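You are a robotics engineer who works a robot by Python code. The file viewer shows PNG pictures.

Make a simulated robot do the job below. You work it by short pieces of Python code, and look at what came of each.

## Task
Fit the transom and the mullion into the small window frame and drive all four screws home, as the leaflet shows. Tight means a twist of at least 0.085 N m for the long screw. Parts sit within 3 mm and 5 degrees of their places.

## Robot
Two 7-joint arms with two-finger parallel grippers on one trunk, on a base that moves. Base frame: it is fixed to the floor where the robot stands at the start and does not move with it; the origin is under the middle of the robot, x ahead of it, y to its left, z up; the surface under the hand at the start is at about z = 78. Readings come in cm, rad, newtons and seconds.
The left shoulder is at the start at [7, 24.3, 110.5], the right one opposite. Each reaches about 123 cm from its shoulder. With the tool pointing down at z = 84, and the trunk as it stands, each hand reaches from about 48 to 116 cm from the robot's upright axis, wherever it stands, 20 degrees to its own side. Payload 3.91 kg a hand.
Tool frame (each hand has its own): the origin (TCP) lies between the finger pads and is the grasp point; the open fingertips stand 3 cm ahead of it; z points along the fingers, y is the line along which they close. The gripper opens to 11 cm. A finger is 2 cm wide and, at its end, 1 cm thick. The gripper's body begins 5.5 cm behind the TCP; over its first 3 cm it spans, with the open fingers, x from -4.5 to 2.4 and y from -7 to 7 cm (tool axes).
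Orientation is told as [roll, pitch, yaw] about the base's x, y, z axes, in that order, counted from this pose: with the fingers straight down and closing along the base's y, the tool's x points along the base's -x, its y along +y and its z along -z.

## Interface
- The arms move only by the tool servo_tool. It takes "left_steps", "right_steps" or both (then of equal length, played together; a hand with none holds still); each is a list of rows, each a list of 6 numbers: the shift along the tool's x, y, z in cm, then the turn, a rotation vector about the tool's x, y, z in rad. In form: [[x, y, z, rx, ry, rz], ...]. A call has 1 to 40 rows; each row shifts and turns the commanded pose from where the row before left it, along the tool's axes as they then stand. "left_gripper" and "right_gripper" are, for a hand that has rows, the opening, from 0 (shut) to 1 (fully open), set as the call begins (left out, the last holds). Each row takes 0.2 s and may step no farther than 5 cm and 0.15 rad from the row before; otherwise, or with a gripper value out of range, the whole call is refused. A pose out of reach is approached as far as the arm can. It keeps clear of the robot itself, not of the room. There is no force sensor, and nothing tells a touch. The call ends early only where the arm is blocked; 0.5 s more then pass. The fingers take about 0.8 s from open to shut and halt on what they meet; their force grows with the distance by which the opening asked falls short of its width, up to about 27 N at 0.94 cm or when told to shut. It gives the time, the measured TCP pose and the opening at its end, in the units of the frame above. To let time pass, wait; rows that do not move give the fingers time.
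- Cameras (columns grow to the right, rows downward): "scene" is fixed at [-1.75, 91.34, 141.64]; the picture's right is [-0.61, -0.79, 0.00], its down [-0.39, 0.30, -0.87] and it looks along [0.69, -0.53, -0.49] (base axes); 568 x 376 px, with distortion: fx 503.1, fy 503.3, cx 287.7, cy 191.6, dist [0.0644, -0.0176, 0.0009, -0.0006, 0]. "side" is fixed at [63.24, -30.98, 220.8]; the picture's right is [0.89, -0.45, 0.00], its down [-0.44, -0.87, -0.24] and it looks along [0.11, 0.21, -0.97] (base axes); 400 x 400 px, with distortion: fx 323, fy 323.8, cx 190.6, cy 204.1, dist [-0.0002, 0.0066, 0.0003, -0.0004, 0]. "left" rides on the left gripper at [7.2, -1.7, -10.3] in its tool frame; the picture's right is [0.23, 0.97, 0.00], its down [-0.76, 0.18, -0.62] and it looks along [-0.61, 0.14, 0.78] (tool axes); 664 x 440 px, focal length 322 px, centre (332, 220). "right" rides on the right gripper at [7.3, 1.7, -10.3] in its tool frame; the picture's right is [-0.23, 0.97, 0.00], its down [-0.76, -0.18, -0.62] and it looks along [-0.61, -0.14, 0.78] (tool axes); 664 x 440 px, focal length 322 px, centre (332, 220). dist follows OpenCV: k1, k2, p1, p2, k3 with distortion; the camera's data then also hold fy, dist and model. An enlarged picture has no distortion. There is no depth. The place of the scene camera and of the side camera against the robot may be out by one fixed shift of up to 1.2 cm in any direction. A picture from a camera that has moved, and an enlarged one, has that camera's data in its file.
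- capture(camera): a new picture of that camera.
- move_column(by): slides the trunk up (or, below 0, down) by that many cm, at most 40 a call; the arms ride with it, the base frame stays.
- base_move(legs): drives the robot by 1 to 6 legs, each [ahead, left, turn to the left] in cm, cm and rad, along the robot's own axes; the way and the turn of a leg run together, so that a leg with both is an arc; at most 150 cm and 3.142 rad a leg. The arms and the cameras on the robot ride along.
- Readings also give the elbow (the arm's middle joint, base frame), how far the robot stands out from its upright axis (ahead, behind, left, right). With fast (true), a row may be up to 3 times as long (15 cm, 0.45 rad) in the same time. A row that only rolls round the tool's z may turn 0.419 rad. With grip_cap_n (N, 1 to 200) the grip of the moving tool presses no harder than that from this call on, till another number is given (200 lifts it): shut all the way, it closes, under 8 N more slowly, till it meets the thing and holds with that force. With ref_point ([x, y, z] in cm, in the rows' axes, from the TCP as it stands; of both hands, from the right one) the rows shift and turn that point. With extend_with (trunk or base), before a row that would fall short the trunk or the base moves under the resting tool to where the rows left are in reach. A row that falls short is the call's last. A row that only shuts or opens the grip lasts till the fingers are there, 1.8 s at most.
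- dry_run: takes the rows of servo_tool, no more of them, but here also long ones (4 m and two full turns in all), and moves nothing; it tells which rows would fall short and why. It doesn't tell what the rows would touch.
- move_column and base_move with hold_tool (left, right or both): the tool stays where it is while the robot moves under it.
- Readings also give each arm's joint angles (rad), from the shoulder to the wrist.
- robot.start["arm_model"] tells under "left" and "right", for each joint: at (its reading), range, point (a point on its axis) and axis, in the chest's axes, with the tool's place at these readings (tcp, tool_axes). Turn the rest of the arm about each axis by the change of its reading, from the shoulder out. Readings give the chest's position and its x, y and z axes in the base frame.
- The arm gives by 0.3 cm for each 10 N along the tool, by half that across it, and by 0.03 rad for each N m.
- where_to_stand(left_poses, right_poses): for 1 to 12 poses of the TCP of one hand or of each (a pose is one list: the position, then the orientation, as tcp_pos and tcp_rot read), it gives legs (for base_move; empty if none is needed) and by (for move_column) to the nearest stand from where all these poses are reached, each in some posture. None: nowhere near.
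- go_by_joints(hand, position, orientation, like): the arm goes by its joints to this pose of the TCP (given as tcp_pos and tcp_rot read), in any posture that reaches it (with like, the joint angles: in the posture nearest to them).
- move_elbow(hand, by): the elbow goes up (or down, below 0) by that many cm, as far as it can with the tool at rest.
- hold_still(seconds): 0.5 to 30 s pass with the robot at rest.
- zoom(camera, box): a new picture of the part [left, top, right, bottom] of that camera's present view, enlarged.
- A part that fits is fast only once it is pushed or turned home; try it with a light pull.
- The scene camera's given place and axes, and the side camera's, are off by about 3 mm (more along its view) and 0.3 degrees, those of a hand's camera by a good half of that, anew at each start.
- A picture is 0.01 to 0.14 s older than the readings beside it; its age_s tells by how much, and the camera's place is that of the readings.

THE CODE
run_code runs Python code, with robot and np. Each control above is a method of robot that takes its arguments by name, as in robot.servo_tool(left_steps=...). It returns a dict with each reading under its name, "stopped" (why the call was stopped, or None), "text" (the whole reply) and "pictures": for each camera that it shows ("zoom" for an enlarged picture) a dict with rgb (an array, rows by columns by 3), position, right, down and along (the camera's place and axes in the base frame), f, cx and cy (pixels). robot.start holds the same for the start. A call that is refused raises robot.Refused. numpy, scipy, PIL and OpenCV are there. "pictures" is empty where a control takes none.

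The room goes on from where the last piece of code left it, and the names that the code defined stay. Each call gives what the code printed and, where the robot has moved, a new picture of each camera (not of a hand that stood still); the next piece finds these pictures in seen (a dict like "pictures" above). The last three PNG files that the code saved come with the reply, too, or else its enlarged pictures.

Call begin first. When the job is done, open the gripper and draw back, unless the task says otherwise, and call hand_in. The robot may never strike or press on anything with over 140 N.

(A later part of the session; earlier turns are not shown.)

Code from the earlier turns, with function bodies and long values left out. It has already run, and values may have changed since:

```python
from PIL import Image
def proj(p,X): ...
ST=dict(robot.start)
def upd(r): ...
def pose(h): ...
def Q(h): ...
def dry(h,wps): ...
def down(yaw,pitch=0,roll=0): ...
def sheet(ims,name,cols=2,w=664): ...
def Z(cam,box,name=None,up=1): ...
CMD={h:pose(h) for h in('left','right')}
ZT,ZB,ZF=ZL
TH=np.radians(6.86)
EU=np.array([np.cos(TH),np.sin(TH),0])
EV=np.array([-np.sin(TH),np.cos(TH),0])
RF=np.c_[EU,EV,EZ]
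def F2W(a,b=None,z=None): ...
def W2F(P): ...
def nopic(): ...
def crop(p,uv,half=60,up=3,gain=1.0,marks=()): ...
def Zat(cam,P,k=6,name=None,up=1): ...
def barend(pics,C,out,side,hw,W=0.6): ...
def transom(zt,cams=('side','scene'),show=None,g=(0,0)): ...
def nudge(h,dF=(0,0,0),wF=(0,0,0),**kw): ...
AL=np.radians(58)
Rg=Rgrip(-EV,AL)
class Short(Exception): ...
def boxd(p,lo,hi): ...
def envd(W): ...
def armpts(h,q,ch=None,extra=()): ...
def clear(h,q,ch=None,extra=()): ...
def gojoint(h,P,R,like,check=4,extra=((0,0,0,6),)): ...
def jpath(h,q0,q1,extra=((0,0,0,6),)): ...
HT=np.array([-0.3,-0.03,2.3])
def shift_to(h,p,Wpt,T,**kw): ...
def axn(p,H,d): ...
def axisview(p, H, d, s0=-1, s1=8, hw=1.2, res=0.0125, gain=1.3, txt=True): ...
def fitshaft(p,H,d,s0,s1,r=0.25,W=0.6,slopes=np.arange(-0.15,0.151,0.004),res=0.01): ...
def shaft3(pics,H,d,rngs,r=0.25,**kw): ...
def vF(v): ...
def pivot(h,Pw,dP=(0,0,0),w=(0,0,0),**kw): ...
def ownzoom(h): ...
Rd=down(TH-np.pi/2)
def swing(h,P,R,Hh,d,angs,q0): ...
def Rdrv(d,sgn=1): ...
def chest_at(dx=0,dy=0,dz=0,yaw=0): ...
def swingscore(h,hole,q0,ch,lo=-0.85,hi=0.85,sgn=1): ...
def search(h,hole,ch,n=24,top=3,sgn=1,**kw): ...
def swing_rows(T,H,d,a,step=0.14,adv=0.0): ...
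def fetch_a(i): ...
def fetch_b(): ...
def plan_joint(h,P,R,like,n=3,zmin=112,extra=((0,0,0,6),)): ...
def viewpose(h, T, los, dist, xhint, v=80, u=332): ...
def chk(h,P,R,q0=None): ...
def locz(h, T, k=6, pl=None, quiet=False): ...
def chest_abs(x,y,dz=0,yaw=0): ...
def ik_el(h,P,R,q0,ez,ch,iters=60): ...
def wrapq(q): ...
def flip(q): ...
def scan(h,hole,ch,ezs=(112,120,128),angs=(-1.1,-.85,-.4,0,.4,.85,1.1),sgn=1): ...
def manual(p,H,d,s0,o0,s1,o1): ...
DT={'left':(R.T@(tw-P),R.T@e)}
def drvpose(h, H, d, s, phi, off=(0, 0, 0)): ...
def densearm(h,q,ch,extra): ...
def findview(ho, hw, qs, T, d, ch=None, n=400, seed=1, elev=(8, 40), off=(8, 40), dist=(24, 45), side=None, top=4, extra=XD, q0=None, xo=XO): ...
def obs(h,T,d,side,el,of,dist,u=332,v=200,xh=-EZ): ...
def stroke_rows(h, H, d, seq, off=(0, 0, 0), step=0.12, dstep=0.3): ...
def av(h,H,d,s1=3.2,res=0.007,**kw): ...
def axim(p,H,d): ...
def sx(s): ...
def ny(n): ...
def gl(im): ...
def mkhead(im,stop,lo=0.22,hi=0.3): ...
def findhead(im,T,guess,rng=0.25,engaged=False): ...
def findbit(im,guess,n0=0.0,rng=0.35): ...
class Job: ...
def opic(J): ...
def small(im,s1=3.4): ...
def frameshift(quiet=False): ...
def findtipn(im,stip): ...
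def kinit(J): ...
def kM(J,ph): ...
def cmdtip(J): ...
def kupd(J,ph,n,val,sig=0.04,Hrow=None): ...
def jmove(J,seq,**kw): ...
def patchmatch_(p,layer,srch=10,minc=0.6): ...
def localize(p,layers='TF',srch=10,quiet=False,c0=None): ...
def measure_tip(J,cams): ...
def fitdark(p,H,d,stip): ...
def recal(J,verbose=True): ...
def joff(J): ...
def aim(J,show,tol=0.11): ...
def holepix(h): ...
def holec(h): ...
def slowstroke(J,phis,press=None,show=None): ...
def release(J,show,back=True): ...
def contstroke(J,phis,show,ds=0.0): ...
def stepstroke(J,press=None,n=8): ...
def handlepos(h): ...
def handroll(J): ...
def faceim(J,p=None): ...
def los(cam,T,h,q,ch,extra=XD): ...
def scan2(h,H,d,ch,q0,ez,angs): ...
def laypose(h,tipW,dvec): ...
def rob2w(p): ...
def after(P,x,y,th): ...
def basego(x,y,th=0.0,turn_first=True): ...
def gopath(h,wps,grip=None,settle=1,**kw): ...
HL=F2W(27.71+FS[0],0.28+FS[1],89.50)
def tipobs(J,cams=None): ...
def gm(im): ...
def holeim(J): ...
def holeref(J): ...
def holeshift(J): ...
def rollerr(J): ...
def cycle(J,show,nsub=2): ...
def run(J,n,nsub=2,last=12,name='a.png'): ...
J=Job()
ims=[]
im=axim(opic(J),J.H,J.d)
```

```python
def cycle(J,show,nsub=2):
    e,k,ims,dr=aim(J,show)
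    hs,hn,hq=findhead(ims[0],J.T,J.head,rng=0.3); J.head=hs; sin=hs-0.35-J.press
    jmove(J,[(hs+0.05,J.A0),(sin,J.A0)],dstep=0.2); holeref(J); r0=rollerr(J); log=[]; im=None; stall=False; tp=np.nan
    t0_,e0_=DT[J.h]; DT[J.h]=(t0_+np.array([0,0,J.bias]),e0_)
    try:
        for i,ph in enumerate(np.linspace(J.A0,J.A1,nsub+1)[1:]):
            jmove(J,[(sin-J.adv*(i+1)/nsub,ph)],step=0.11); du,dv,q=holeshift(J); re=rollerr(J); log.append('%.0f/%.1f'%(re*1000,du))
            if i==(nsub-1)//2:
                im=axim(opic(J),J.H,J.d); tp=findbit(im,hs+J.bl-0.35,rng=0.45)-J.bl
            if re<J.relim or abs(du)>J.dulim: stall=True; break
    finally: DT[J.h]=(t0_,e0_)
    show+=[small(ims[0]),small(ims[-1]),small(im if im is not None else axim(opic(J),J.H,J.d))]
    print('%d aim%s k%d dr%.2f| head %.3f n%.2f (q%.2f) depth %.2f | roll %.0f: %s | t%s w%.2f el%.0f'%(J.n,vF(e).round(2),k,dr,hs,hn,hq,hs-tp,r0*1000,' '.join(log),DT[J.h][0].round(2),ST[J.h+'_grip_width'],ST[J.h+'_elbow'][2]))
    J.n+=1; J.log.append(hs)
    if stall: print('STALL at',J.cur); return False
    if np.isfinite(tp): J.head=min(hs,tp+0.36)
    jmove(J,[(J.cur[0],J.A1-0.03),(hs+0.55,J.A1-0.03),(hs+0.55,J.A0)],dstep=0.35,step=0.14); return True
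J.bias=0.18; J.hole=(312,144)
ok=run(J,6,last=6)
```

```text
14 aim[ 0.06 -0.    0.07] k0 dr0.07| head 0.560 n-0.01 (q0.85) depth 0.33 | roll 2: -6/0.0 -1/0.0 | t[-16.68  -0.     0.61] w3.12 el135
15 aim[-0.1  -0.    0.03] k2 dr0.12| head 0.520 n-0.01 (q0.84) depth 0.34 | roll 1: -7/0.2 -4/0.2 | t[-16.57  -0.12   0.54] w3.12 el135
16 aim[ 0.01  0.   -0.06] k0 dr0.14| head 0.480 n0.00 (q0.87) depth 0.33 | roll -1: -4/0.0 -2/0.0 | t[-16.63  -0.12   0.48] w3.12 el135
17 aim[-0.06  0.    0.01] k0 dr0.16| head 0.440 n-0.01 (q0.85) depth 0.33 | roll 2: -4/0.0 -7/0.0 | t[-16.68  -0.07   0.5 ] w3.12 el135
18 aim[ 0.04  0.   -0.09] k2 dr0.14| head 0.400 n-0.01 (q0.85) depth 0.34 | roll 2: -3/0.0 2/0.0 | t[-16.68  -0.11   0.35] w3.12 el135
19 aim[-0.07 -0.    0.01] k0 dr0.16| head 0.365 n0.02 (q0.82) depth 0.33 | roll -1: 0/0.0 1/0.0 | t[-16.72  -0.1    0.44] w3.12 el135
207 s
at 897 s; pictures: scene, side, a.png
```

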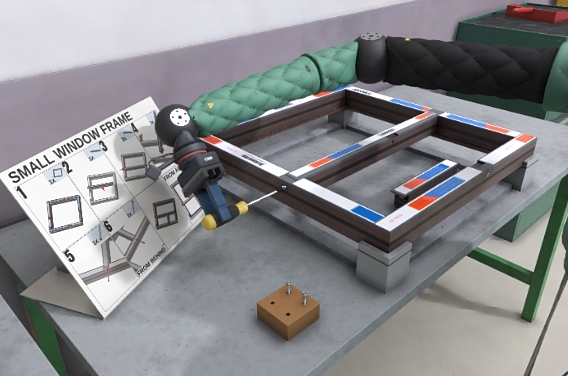

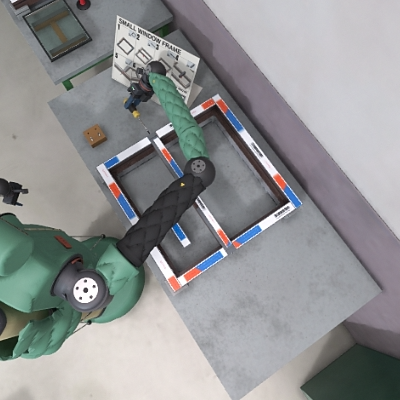

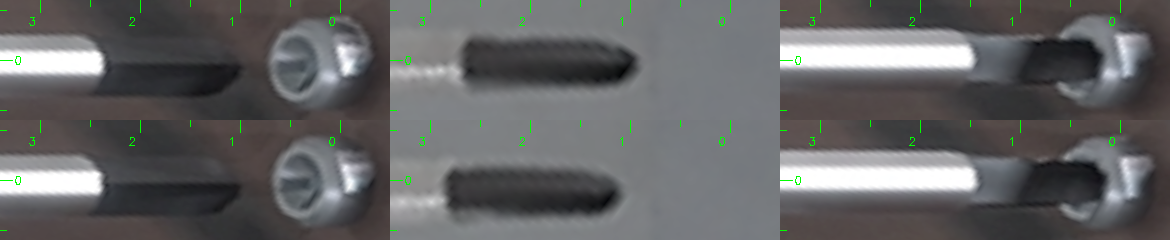

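```python
J.adv=0.01; ok=run(J,3,nsub=10,last=6); FS=frameshift()
```

```text
20 aim[-0.02  0.   -0.01] k1 dr0.16| head 0.350 n0.01 (q0.80) depth 0.31 | roll -5: -7/0.0 -4/0.0 -9/0.0 -3/0.0 -3/0.0 -7/0.0 -6/0.0 -7/0.0 -12/0.0 -8/0.0 | t[-16.72  -0.04   0.45] w3.12 el135
21 aim[ 0.04 -0.   -0.02] k1 dr0.18| head 0.340 n-0.01 (q0.80) depth 0.29 | roll -1: -5/0.0 -8/0.0 -8/0.0 -8/0.0 -7/0.2 -30/1.2 | t[-16.7    0.04   0.45] w3.14 el128
STALL at (np.float64(-0.13600000000000045), np.float64(0.22799999999999998))
89 s
frame shift a,b,turn [-0.048 -0.109  0.   ] 58
at 921 s; pictures: scene, right, side, a.png
```

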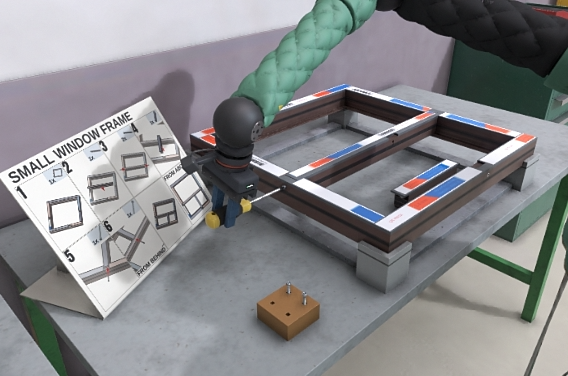

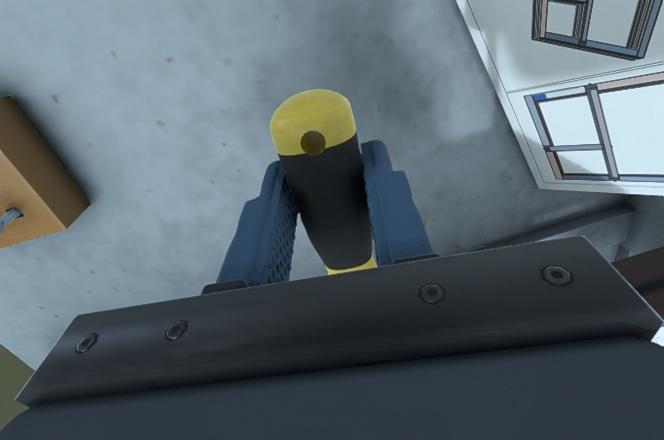

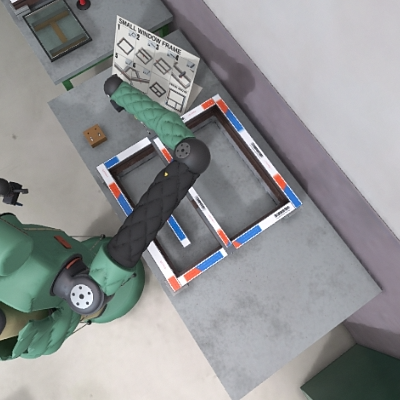

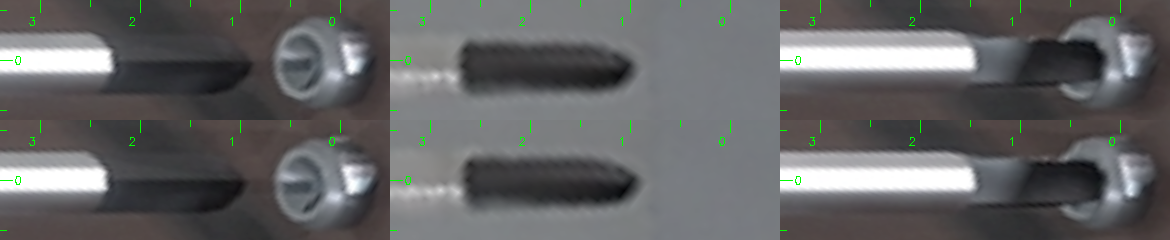

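```python
def finish(J):
    s,ph=J.cur; print('loaded',handroll(J))
    jmove(J,[(s+0.08,ph-0.045),(s+0.08,ph-0.09)],step=0.03); print('eased',handroll(J))
    jmove(J,[(J.head+0.1,ph-0.09)],dstep=0.12); r=handroll(J); print('drawn',r)
    if r[1]@vF(J.d)>0.3: raise Short('bit stuck')
    jmove(J,[(J.head+1.5,ph-0.09)],dstep=0.3)
finish(J)
jmove(J,[(3.5,0)],dstep=0.8)
a1=Zat('scene',HL,6); Image.fromarray(crop(a1,proj(a1,HL),half=70,up=4)['rgb']).save('a.png')
```

```text
loaded (-0.02701156159112048, array([ 0.02,  0.14, -0.04]), 39)
eased (8.336325650299617e-05, array([-0.07,  0.08, -0.01]), 37)
drawn (-0.0022660103916484283, array([-0.01, -0.02, -0.15]), 36)
at 926 s; pictures: scene, right, side, a.png
```

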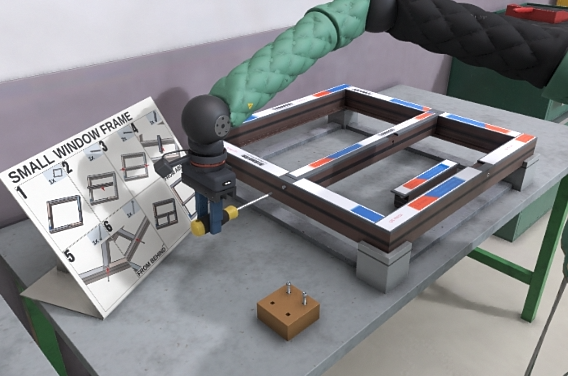

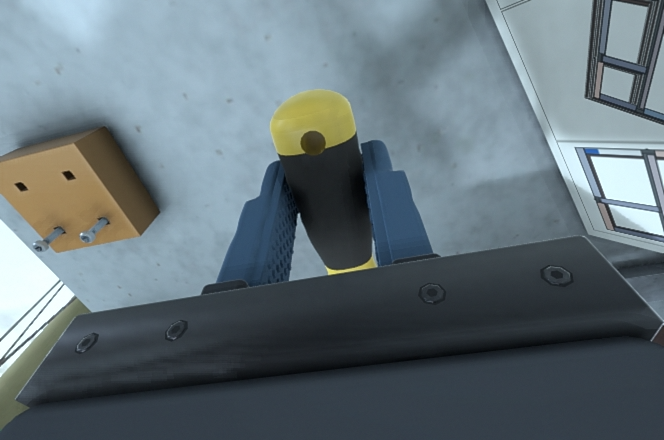

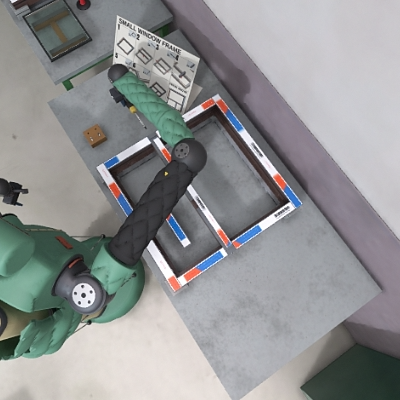

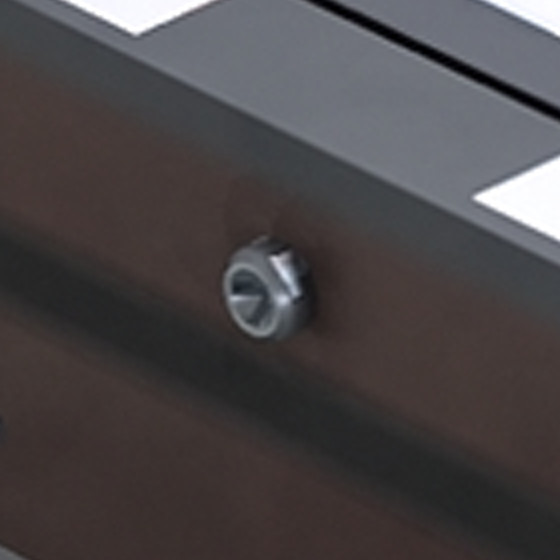

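```python
nudge('right',(0,1,17),dmax=3)
gopath('right',[(np.array([68,28,112.]),Rd)])
basego(2,-4,0.0,turn_first=False)
print(ST['right_elbow'],ST['left_elbow'])
gopath('right',[(np.array([72,-48,112.]),down(-1.2))])
FS=frameshift(); o=transom(ZF,g=(-0.05,-0.12))
MP=F2W(14.5,-36.8,ZB); ends=[]
for s in(1,-1):
    C=MP+EV*s*11.83; L=[Zat(c,C) for c in('side',)]; X=barend(L,C,EV*s,EU,1.63); ends.append(X); print(W2F(X))
nopic()
```

```text
right at [ 73.51  54.93 107.99] err [ 0.125  0.138 -0.185] [-0.001  0.001 -0.006] w 3.14 q [ 1.99  0.2  -1.85  1.42 -1.14  1.38  0.05]
right at [ 67.95  28.21 111.75] err [-0.05  0.21 -0.25] [-0.001  0.006 -0.004] w 3.14 q [ 2.17  0.61 -1.86  2.02 -1.1   1.43  0.21]
base [2.05, -4.6, -0.002] [2.56, -4.1, 110.72] [21.53 45.6  54.95] [ 64.31  -9.33 111.89]
[47.62, -56.73, 136.49] [-1.28, 72.8, 109.57]
right at [ 72.08 -47.97 111.94] err [ 0.08  0.03 -0.06] [ 0.003 -0.002 -0.002] w 3.13 q [ 2.12  1.15 -1.86  1.85 -1.3   1.71 -1.25]
frame shift a,b,turn [-0.048 -0.11   0.   ] 70
left end [-0.104 -0.166  0.02 ] right end [-0.096 -0.158  0.012]
[ 14.543 -25.006  83.656]
[ 14.562 -48.611  83.656]
at 936 s; pictures: scene, right, left, side, n.png
```

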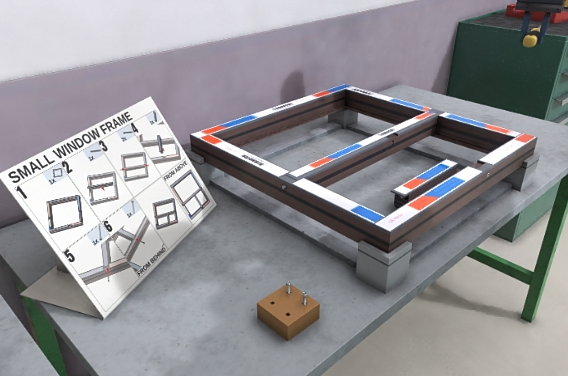

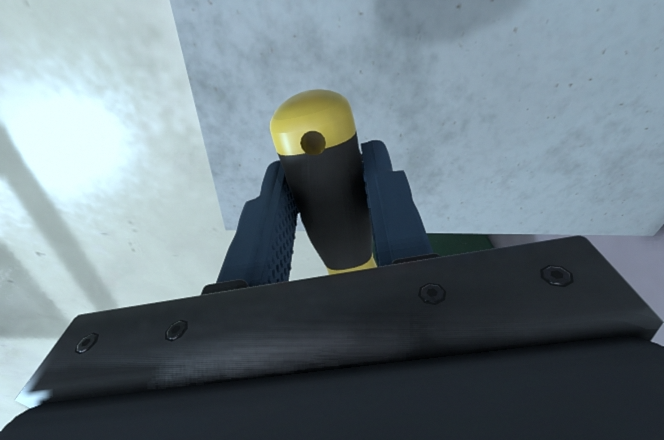

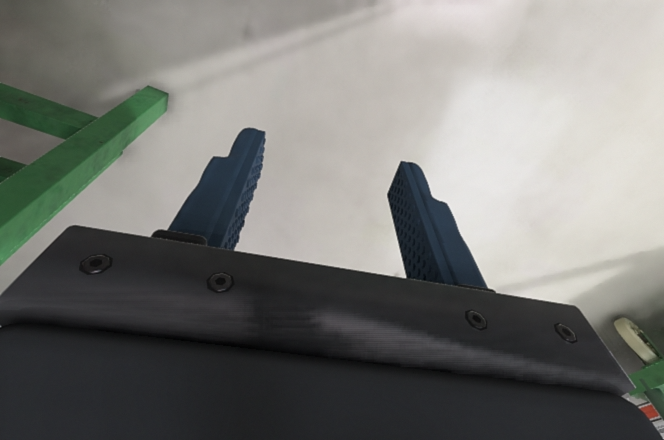

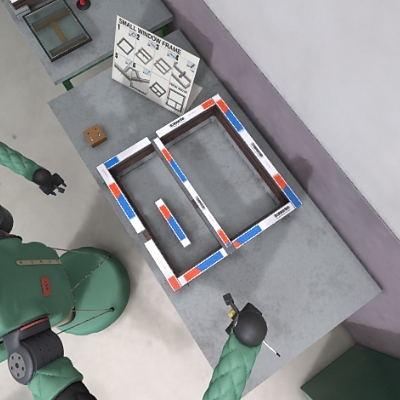

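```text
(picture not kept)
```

```python
import inspect
names="go gopath nudge pivot grip dry gojoint plan_joint basego rob2w pose down Rd Rins ik ik_el postures chk clear scan2 los chest_abs findview obs viewpose snap truepose locz Zat Z mosaic topview topview2 faceview axisview shaft3 fitshaft barend transom fixbar frameshift crop mark sheet small ownzoom laypose drvpose jmove aim cycle run finish handroll vF nopic fetch_a fetch_b servo opic mkhead axim F2W W2F".split()
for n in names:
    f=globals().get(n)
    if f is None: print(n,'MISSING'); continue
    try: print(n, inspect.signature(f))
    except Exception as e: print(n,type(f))
print(Q); print(CMD)
nopic()
```

```text
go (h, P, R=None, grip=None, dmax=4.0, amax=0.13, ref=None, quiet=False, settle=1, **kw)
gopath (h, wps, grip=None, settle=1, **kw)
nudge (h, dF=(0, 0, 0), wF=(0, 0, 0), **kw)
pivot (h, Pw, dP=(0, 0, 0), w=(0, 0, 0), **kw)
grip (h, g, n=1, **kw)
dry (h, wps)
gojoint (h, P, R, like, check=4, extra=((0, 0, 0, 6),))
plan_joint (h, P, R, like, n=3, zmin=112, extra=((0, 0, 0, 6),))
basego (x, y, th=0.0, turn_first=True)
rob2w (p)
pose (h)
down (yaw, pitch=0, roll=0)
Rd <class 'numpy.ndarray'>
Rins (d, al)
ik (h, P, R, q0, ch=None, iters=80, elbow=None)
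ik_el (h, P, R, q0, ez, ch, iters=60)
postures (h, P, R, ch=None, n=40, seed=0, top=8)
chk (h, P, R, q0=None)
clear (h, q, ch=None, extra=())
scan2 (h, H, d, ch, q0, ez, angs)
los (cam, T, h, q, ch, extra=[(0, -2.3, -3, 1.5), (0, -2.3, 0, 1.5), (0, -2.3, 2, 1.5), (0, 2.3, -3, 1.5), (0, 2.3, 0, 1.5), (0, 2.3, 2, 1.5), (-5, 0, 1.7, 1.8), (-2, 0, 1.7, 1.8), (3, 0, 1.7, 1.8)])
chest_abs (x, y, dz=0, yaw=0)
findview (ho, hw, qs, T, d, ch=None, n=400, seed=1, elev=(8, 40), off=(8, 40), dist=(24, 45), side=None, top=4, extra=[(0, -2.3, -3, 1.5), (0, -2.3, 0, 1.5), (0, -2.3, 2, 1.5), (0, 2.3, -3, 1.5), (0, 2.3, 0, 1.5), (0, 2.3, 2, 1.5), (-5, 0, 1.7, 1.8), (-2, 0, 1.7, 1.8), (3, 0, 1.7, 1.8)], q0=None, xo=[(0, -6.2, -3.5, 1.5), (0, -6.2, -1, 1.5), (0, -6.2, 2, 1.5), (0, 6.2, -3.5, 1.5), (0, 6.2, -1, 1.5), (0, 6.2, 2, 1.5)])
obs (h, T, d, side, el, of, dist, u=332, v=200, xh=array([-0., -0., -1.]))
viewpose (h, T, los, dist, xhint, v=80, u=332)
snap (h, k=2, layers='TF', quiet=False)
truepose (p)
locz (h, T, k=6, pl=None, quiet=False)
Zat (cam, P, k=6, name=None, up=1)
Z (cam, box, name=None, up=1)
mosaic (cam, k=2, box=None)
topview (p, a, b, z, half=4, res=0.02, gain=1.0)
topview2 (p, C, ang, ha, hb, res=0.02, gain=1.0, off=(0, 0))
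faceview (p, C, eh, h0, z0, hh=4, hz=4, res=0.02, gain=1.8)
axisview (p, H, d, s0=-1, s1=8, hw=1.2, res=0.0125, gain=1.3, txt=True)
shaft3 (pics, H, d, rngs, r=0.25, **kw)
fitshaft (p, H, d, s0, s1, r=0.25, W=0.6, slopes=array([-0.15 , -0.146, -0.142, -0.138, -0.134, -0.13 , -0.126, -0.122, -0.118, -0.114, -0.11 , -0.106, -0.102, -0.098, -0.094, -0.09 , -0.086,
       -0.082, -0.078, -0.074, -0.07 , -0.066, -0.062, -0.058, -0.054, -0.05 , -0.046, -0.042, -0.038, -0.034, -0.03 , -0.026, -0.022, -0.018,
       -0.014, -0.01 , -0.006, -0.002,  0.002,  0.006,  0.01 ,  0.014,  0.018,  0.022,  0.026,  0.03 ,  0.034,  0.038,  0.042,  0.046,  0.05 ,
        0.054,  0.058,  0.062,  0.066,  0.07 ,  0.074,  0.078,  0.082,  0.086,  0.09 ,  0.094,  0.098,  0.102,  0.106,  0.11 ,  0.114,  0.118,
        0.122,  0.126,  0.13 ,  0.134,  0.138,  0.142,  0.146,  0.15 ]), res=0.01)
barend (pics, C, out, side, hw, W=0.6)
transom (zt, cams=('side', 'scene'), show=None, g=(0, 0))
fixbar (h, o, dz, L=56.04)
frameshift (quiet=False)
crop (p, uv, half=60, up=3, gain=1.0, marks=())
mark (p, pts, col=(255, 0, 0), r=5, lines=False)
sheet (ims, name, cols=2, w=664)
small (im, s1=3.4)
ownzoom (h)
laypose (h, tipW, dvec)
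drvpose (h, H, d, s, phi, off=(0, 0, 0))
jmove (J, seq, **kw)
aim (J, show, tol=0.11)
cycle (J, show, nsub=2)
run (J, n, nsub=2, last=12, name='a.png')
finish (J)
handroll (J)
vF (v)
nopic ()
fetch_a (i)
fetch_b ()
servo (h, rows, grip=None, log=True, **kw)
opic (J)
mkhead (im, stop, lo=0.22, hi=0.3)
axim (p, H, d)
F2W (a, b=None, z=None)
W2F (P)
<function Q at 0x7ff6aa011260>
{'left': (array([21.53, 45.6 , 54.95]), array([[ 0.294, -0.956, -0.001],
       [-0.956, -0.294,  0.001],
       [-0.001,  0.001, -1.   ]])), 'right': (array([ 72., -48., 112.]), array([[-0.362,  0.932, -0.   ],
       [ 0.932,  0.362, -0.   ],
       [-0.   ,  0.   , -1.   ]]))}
at 936 s; pictures: n.png
```

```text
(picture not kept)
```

```python
import inspect, linecache
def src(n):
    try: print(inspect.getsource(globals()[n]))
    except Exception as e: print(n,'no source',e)
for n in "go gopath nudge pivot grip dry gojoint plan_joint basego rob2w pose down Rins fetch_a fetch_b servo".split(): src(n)
nopic()
```

```text
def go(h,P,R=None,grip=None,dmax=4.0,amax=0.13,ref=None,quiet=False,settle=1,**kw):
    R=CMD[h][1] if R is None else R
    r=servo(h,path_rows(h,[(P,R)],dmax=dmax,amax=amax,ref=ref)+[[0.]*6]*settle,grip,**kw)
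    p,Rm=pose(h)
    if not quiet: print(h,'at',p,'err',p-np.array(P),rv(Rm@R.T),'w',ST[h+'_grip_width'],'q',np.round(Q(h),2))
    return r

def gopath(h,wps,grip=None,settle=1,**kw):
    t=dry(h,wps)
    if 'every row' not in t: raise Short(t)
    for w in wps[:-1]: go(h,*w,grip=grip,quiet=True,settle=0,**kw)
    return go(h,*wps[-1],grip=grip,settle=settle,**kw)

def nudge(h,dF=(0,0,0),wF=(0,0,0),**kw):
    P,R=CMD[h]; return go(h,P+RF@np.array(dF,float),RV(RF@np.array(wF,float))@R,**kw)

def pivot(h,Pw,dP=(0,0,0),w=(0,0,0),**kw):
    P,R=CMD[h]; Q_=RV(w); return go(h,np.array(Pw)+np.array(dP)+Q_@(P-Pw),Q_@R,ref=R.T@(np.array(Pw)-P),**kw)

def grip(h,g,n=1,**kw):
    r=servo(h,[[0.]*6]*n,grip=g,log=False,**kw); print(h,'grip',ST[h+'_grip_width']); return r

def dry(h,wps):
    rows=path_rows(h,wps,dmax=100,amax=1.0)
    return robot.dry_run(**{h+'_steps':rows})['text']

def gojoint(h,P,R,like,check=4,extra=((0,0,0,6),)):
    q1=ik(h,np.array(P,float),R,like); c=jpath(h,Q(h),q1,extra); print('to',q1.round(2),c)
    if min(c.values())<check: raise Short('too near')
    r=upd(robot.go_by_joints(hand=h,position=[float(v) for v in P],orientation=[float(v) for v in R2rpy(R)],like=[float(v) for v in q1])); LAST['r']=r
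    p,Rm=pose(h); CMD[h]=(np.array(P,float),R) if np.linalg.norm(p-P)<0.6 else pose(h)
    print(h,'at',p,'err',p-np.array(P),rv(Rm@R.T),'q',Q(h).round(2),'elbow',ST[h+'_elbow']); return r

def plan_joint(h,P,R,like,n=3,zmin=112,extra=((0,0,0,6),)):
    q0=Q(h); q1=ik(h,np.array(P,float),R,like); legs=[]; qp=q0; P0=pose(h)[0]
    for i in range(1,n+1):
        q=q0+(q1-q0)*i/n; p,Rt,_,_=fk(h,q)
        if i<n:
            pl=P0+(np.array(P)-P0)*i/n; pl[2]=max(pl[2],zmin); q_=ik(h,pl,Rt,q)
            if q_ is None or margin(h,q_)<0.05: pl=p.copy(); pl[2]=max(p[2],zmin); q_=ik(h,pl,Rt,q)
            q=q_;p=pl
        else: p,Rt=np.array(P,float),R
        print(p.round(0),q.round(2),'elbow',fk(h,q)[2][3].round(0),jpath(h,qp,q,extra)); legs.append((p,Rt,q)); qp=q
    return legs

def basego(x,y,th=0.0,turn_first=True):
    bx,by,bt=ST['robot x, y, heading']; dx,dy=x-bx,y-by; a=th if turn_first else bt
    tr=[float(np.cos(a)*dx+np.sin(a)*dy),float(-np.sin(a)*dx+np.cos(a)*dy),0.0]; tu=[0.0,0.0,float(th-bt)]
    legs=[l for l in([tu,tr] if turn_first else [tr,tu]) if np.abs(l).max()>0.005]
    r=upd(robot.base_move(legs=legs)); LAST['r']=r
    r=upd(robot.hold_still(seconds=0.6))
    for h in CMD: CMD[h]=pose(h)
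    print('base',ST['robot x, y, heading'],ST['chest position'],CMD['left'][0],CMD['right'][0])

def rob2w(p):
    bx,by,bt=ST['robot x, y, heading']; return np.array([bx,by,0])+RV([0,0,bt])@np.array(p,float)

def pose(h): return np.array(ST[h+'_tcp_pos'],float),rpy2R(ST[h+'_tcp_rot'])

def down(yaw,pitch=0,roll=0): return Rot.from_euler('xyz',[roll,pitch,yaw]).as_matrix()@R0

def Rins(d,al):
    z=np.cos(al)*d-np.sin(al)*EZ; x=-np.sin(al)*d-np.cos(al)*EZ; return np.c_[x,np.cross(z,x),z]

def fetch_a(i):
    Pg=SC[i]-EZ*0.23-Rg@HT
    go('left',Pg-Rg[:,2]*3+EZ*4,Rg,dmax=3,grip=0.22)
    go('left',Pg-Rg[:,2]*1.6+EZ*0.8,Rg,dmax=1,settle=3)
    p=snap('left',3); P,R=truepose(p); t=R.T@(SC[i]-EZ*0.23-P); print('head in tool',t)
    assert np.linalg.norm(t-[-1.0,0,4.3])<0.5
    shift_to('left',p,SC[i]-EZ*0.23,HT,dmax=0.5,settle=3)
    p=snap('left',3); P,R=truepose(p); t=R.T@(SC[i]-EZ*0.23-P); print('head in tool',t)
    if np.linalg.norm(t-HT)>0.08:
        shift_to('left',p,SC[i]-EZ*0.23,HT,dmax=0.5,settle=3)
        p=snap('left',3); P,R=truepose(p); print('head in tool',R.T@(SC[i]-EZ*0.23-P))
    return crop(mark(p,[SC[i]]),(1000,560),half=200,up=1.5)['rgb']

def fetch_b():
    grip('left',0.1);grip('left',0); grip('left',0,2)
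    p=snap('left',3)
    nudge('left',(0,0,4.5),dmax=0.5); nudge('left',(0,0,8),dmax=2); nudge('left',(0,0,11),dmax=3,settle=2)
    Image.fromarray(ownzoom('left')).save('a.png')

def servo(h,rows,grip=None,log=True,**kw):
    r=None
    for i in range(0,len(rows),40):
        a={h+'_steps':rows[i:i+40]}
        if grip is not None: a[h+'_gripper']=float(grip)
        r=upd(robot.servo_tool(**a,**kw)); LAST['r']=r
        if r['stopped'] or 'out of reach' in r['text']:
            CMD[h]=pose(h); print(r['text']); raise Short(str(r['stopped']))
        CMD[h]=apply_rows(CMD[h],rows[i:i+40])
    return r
at 936 s; pictures: n.png
```

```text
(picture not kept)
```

```python
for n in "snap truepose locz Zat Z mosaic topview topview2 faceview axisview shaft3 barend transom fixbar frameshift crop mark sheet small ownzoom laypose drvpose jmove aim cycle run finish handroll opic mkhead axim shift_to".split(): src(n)
nopic()
```

```text
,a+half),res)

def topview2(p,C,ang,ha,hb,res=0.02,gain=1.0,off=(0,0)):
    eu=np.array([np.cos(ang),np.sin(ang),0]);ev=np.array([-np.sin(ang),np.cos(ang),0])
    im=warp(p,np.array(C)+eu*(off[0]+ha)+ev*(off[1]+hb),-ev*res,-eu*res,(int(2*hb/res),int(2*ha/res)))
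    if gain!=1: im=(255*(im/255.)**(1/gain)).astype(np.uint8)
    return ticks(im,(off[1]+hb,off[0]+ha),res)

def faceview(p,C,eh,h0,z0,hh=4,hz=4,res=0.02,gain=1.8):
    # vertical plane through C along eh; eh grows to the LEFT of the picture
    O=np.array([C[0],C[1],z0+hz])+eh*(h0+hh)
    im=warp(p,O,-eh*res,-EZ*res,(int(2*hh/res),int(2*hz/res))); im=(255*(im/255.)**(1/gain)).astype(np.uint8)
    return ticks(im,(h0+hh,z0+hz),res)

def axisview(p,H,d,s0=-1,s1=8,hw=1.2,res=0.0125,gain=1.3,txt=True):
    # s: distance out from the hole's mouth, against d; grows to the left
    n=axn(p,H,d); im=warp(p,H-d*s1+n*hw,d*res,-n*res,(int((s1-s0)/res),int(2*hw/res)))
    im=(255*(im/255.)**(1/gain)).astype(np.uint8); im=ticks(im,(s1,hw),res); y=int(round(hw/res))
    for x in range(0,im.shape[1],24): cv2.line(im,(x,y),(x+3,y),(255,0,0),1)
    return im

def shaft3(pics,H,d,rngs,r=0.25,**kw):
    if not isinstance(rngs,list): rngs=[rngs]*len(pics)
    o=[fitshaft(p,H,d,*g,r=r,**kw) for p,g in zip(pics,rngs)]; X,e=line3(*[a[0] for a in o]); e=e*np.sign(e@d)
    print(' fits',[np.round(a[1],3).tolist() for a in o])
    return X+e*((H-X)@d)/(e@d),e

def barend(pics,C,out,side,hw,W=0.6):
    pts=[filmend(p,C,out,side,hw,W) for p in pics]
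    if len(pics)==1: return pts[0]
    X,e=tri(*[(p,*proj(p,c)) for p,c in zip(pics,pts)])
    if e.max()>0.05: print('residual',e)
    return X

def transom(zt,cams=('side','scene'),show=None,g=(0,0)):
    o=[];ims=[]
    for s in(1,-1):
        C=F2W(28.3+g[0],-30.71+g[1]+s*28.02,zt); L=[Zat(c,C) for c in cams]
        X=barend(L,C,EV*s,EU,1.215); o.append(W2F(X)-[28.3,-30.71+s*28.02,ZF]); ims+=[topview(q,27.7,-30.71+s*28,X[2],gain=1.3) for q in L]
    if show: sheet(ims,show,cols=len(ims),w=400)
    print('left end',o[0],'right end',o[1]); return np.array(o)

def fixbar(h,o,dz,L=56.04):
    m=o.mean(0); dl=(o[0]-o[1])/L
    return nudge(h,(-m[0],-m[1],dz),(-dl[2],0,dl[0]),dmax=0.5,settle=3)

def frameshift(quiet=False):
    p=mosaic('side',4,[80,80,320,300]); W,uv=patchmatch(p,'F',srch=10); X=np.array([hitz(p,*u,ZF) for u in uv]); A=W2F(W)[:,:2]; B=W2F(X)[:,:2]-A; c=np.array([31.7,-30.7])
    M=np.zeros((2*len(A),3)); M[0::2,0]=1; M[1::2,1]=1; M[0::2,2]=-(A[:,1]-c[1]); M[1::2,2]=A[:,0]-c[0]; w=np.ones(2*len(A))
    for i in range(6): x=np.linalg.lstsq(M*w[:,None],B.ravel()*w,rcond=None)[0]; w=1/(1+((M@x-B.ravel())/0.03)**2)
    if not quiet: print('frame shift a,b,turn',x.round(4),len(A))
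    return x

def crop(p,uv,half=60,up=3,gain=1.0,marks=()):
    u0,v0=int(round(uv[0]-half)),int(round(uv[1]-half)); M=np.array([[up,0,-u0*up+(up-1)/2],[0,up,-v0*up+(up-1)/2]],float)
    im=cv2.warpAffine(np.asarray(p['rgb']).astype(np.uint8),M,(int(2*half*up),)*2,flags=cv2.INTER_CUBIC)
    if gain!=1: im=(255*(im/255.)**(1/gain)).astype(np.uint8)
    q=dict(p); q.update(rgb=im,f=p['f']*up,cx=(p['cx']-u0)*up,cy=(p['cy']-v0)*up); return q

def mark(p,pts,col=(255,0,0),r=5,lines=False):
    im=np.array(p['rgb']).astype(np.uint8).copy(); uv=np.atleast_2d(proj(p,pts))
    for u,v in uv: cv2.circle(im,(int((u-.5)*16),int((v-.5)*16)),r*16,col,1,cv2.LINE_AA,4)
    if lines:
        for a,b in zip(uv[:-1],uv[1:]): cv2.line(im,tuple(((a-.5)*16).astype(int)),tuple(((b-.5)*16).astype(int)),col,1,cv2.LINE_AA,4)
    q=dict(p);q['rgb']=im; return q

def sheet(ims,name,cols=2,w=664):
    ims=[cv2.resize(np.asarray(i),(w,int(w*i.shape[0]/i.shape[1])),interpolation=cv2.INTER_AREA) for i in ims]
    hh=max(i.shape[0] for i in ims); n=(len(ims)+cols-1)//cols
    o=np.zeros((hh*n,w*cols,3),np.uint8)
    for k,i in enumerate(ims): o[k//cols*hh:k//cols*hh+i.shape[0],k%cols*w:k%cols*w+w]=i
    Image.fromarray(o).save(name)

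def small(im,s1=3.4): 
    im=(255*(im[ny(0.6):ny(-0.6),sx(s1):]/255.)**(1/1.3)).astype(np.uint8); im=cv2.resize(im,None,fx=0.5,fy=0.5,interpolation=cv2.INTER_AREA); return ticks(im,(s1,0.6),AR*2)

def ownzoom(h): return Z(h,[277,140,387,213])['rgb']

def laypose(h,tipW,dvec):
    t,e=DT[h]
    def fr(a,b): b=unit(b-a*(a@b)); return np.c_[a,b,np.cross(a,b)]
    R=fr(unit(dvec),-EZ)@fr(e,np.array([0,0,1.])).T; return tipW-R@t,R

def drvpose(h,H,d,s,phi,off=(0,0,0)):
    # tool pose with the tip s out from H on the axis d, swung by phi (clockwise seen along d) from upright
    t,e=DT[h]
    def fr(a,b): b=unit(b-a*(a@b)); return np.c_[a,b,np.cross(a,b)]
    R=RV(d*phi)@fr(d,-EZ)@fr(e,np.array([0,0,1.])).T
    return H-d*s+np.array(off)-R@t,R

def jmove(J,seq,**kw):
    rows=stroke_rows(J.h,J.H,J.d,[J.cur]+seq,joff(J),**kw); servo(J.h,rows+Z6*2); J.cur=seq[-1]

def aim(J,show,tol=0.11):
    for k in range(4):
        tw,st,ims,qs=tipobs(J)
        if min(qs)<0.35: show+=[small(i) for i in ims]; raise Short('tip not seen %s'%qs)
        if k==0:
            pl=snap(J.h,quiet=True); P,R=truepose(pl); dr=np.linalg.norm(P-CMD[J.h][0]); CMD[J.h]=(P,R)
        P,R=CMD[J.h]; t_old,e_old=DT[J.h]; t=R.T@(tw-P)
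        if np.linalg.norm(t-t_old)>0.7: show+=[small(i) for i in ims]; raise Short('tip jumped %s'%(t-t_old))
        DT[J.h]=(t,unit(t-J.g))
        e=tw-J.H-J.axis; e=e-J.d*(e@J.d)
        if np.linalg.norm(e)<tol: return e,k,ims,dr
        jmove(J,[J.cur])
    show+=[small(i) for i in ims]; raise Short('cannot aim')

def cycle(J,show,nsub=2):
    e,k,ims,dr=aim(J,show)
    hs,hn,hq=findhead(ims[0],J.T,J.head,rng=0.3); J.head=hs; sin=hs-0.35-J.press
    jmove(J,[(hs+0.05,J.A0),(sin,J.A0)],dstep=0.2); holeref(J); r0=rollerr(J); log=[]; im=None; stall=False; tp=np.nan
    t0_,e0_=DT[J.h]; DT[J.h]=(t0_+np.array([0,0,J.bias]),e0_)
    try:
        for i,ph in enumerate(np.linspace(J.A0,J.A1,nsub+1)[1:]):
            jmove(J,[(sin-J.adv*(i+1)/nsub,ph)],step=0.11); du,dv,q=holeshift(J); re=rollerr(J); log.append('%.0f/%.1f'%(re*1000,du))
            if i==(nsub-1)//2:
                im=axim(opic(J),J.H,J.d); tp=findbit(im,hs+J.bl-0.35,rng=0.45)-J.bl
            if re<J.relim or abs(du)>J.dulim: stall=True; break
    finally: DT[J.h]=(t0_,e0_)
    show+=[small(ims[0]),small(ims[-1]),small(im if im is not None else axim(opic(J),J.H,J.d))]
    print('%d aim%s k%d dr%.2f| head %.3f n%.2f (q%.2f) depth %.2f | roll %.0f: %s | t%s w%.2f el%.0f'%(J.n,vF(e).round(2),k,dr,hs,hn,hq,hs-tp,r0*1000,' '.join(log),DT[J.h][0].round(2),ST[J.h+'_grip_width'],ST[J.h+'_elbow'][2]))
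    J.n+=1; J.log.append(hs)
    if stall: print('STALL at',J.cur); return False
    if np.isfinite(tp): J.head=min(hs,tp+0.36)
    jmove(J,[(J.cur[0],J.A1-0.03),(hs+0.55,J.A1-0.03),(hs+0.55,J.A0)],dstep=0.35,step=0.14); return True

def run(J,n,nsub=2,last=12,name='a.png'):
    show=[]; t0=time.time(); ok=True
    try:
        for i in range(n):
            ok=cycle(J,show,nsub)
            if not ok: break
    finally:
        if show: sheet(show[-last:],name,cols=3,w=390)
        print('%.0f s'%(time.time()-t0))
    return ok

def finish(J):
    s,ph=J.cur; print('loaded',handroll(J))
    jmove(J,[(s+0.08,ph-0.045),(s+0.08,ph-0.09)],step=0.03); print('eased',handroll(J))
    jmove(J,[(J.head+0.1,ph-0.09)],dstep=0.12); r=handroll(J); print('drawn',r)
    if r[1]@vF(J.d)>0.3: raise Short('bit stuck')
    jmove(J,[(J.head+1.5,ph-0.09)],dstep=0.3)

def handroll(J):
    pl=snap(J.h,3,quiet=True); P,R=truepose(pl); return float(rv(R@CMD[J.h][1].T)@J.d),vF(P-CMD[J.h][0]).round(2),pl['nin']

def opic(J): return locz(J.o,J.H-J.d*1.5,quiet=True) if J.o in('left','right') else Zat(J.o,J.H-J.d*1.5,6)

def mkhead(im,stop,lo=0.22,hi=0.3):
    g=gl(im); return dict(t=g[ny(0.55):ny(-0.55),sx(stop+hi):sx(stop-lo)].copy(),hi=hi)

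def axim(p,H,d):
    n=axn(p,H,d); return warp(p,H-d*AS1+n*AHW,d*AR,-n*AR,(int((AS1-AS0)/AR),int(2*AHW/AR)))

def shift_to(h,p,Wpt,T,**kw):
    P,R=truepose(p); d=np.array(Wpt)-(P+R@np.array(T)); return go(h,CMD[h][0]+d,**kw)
at 936 s; pictures: n.png
```

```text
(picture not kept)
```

```python
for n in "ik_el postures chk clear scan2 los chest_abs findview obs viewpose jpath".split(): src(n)
print(vars(J).keys()); print({k:v for k,v in vars(J).items() if k not in('log','T','axis')})
print(AL,HT,DT,Rg,Rd)
nopic()
```

```text
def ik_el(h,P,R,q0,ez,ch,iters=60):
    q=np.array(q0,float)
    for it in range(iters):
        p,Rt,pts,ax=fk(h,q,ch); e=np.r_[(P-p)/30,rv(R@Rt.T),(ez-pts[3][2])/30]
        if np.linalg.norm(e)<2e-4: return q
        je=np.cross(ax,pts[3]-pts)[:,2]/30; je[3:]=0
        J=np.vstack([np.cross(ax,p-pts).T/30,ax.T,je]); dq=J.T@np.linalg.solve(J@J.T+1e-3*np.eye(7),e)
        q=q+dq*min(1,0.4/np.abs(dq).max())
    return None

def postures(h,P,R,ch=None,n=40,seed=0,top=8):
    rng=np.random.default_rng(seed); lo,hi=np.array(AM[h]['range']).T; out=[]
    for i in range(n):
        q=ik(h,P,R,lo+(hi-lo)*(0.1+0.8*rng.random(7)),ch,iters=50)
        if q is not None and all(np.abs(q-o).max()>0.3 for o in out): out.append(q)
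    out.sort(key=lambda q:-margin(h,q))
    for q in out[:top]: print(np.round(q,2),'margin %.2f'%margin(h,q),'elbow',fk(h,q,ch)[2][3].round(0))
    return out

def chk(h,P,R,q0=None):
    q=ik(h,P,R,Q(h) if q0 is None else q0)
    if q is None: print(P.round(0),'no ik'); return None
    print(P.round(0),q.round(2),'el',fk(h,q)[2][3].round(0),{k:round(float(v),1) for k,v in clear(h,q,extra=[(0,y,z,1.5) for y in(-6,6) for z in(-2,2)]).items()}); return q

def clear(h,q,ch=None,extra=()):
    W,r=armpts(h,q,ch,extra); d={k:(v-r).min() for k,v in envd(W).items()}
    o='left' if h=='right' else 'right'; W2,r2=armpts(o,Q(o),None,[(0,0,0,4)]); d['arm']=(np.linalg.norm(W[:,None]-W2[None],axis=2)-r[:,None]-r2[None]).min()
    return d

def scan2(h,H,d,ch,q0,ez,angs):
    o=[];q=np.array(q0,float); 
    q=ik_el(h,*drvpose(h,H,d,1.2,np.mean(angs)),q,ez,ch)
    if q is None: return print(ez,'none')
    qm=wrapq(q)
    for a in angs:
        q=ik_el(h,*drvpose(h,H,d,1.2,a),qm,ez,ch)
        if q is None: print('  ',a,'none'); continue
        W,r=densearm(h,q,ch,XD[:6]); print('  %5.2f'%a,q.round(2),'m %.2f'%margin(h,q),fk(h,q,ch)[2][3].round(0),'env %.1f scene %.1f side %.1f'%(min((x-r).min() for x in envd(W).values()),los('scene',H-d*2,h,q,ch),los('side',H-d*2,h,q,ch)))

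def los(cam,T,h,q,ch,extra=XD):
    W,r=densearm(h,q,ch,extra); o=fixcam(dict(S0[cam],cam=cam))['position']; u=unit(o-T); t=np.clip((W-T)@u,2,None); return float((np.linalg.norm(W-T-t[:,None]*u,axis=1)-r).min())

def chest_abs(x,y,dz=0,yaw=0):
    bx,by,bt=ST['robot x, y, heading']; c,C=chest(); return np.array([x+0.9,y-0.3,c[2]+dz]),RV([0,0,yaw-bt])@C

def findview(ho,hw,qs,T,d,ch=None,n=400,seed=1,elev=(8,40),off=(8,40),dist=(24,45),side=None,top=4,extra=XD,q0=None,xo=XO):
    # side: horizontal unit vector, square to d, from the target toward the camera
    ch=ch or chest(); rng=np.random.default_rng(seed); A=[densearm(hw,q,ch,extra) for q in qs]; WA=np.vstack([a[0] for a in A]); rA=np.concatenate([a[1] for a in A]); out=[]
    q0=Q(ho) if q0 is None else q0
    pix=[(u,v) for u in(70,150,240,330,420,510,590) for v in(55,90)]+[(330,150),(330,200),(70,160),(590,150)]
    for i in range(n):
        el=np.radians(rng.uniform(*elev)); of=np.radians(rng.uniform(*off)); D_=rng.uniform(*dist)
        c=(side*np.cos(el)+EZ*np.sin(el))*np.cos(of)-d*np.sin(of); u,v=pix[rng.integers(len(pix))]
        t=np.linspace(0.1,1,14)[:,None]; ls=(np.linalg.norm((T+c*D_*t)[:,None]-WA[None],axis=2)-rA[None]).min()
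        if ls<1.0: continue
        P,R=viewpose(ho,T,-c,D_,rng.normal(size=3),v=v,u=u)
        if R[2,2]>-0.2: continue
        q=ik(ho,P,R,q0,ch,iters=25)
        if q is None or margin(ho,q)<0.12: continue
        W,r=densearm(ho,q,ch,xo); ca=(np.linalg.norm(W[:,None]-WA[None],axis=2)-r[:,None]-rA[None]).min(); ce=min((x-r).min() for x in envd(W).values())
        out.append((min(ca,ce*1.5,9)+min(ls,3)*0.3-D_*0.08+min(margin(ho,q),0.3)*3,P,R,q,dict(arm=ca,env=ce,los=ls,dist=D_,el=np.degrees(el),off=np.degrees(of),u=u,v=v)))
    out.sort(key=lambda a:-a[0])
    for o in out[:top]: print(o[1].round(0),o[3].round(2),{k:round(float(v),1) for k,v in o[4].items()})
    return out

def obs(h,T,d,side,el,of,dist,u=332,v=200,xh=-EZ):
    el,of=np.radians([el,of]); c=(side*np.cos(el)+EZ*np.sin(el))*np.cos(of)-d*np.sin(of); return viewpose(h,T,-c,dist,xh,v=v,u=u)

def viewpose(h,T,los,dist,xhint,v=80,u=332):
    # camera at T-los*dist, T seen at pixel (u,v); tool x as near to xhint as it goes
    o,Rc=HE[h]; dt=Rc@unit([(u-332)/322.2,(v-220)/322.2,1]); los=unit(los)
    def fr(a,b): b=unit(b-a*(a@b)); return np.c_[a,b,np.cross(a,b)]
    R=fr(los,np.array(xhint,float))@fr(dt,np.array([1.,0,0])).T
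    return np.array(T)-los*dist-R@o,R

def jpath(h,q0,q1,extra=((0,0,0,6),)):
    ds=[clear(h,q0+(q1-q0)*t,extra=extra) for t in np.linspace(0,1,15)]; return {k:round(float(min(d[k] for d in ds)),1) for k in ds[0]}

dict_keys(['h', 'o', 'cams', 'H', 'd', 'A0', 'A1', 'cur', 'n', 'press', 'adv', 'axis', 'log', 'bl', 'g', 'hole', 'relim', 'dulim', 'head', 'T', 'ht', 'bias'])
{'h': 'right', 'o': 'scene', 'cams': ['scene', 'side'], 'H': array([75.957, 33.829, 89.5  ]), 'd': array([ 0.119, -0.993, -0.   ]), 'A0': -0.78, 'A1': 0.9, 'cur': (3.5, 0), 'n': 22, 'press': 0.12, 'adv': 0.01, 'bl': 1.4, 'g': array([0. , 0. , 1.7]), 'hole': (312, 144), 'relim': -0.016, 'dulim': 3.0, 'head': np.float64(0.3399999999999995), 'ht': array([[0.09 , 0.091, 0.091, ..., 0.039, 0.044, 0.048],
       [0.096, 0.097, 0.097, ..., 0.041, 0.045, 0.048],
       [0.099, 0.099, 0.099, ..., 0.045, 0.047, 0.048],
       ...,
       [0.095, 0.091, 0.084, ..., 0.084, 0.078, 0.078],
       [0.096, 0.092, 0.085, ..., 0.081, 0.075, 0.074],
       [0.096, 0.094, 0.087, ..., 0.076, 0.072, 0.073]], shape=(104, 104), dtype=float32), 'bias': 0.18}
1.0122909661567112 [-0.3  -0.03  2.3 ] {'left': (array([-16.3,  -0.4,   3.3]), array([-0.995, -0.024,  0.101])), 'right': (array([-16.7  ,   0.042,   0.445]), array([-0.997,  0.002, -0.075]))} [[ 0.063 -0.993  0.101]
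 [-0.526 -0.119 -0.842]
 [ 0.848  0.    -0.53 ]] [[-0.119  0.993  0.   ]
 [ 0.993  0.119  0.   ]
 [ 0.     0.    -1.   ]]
at 936 s; pictures: n.png
```

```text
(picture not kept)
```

```python
print(pose('left')[0],Q('left').round(2),ST['robot x, y, heading'],ST['chest position'])
R=CMD['left'][1]
q=Q('left')
for P,Rr in [(rob2w((22,64,70)),R),(rob2w((27,66,100)),R),(np.array([45,55,110.]),down(TH+np.pi/2)),(np.array([62,25,110.]),down(TH+np.pi/2)),(F2W(14.55,-36.81,105),down(TH+np.pi/2)),(F2W(14.55,-36.81,82.3),down(TH+np.pi/2)),(F2W(14.22,-36.85,102),down(TH+np.pi)),(F2W(14.22,-36.85,89.8),down(TH+np.pi))]:
    q_=chk('left',P,Rr,q); q=q if q_ is None else q_
print(dry('left',[(rob2w((22,64,70)),R),(rob2w((27,66,100)),R),(np.array([45,55,110.]),down(TH+np.pi/2)),(np.array([62,25,110.]),down(TH+np.pi/2)),(F2W(14.55,-36.81,105),down(TH+np.pi/2))]))
nopic()
```

```text
[21.51 45.62 54.94] [ 1.4   1.79 -2.54  2.37 -2.55  0.85 -0.32] [2.05, -4.59, -0.0] [2.45, -4.27, 110.86]
[24. 59. 70.] [ 1.23  2.12 -1.95  2.33 -1.94  0.97 -0.98] el [-16.  68. 118.] {'table': 8.6, 'frame': 27.1, 'jig': 24.5, 'leaf': 45.8, 'wall': 90.4, 'arm': 64.5}
[ 29.  61. 100.] [ 1.22  2.26 -1.22  2.35 -1.36  1.48 -1.15] el [-21.  64. 123.] {'table': 18.9, 'frame': 31.9, 'jig': 32.8, 'leaf': 44.5, 'wall': 85.2, 'arm': 63.6}
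[ 45.  55. 110.] [ 1.12  1.83 -0.8   2.2  -1.28  1.76 -1.01] el [ -1.  73. 118.] {'table': 28.4, 'frame': 28.3, 'jig': 29.6, 'leaf': 39.7, 'wall': 70.0, 'arm': 65.3}
[ 62.  25. 110.] [ 1.38  1.02 -0.95  2.14 -1.4   2.01 -0.32] el [ 40.  64. 107.] {'table': 22.2, 'frame': 15.7, 'jig': 19.5, 'leaf': 39.2, 'wall': 56.7, 'arm': 52.2}
[ 67.  -4. 105.] [ 1.42  0.47 -1.14  1.94 -1.56  1.96 -0.  ] el [ 58.  41. 105.] {'table': 20.1, 'frame': 9.4, 'jig': 12.8, 'leaf': 34.1, 'wall': 54.9, 'arm': 23.5}
[67. -4. 82.] [ 1.18  0.51 -1.31  1.96 -1.86  1.75 -0.08] el [54. 43. 93.] {'table': 0.7, 'frame': -1.8, 'jig': 1.7, 'leaf': 30.6, 'wall': 55.0, 'arm': 33.9}
[ 67.  -5. 102.] [ 1.31  0.44 -1.08  1.96 -1.65  2.01  1.57] el [ 58.  40. 100.] {'table': 15.0, 'frame': 5.2, 'jig': 8.3, 'leaf': 32.5, 'wall': 52.2, 'arm': 27.9}
[67. -5. 90.] [ 1.18  0.48 -1.17  1.98 -1.81  1.9   1.51] el [55. 42. 94.] {'table': 8.2, 'frame': -0.8, 'jig': 2.8, 'leaf': 30.7, 'wall': 52.2, 'arm': 30.9}
every row is in reach
at 936 s; pictures: scene, side, n.png
```

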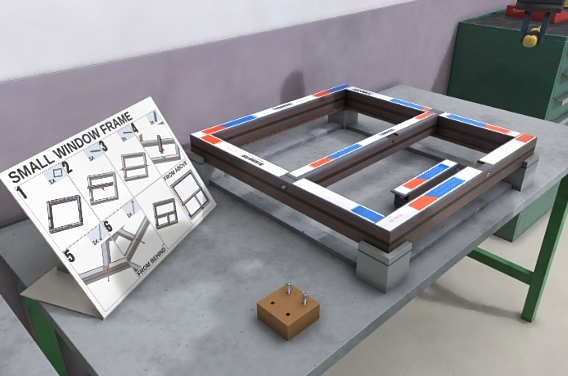

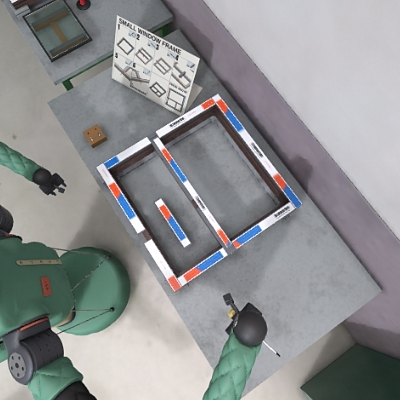

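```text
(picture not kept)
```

```python
R=CMD['left'][1]
gopath('left',[(rob2w((22,64,70)),R),(rob2w((27,66,100)),R),(np.array([45,55,110.]),down(TH+np.pi/2)),(np.array([62,25,110.]),down(TH+np.pi/2))])
print(ST['left_elbow'])
nopic()
```

```text
left at [ 61.85  25.14 110.07] err [-0.15  0.14  0.07] [-0.001 -0.    -0.001] w 6.02 q [ 1.63  1.09 -1.24  2.17 -1.34  1.86 -0.34]
[36.97, 66.2, 114.29]
at 946 s; pictures: scene, left, side, n.png
```

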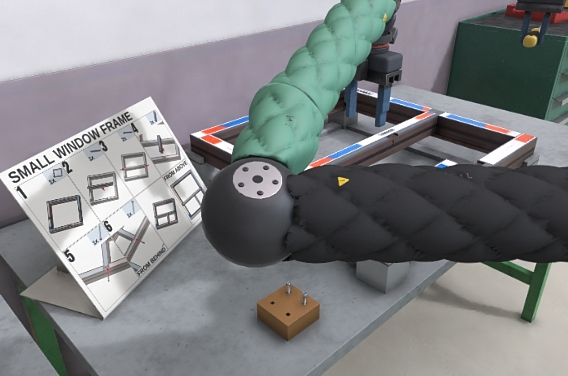

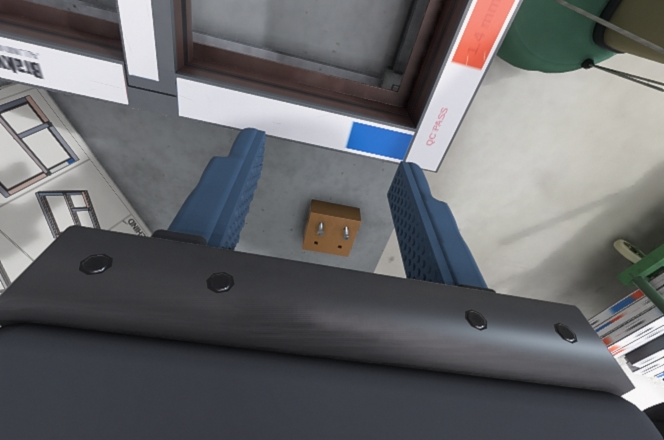

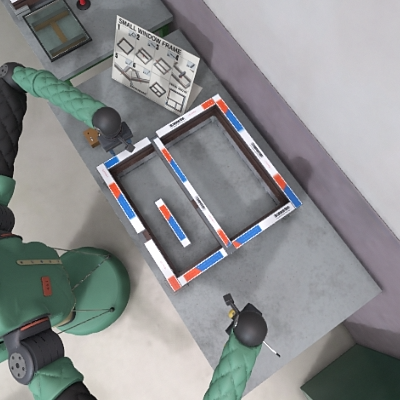

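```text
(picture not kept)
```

```python
r=upd(robot.move_elbow(hand='left',by=14)); print(ST['left_elbow'],Q('left').round(2))
gopath('left',[(F2W(14.55,-36.81,106),down(TH+np.pi/2))],grip=0.66)
print(ST['left_elbow'])
a=Z('scene',[0,90,220,320])['rgb']; Image.fromarray(a).save('a.png')
FS=frameshift()
```

```text
[32.14, 65.8, 127.69] [ 2.23  1.09 -1.96  2.17 -1.21  1.58 -0.43]
left at [ 67.13  -4.57 106.06] err [-0.226 -0.118  0.06 ] [-0.     0.002 -0.001] w 7.31 q [ 2.09  0.51 -1.87  1.97 -1.17  1.37 -0.1 ]
[51.86, 43.07, 134.01]
frame shift a,b,turn [-0.047 -0.109  0.   ] 68
at 951 s; pictures: scene, left, side, a.png
```

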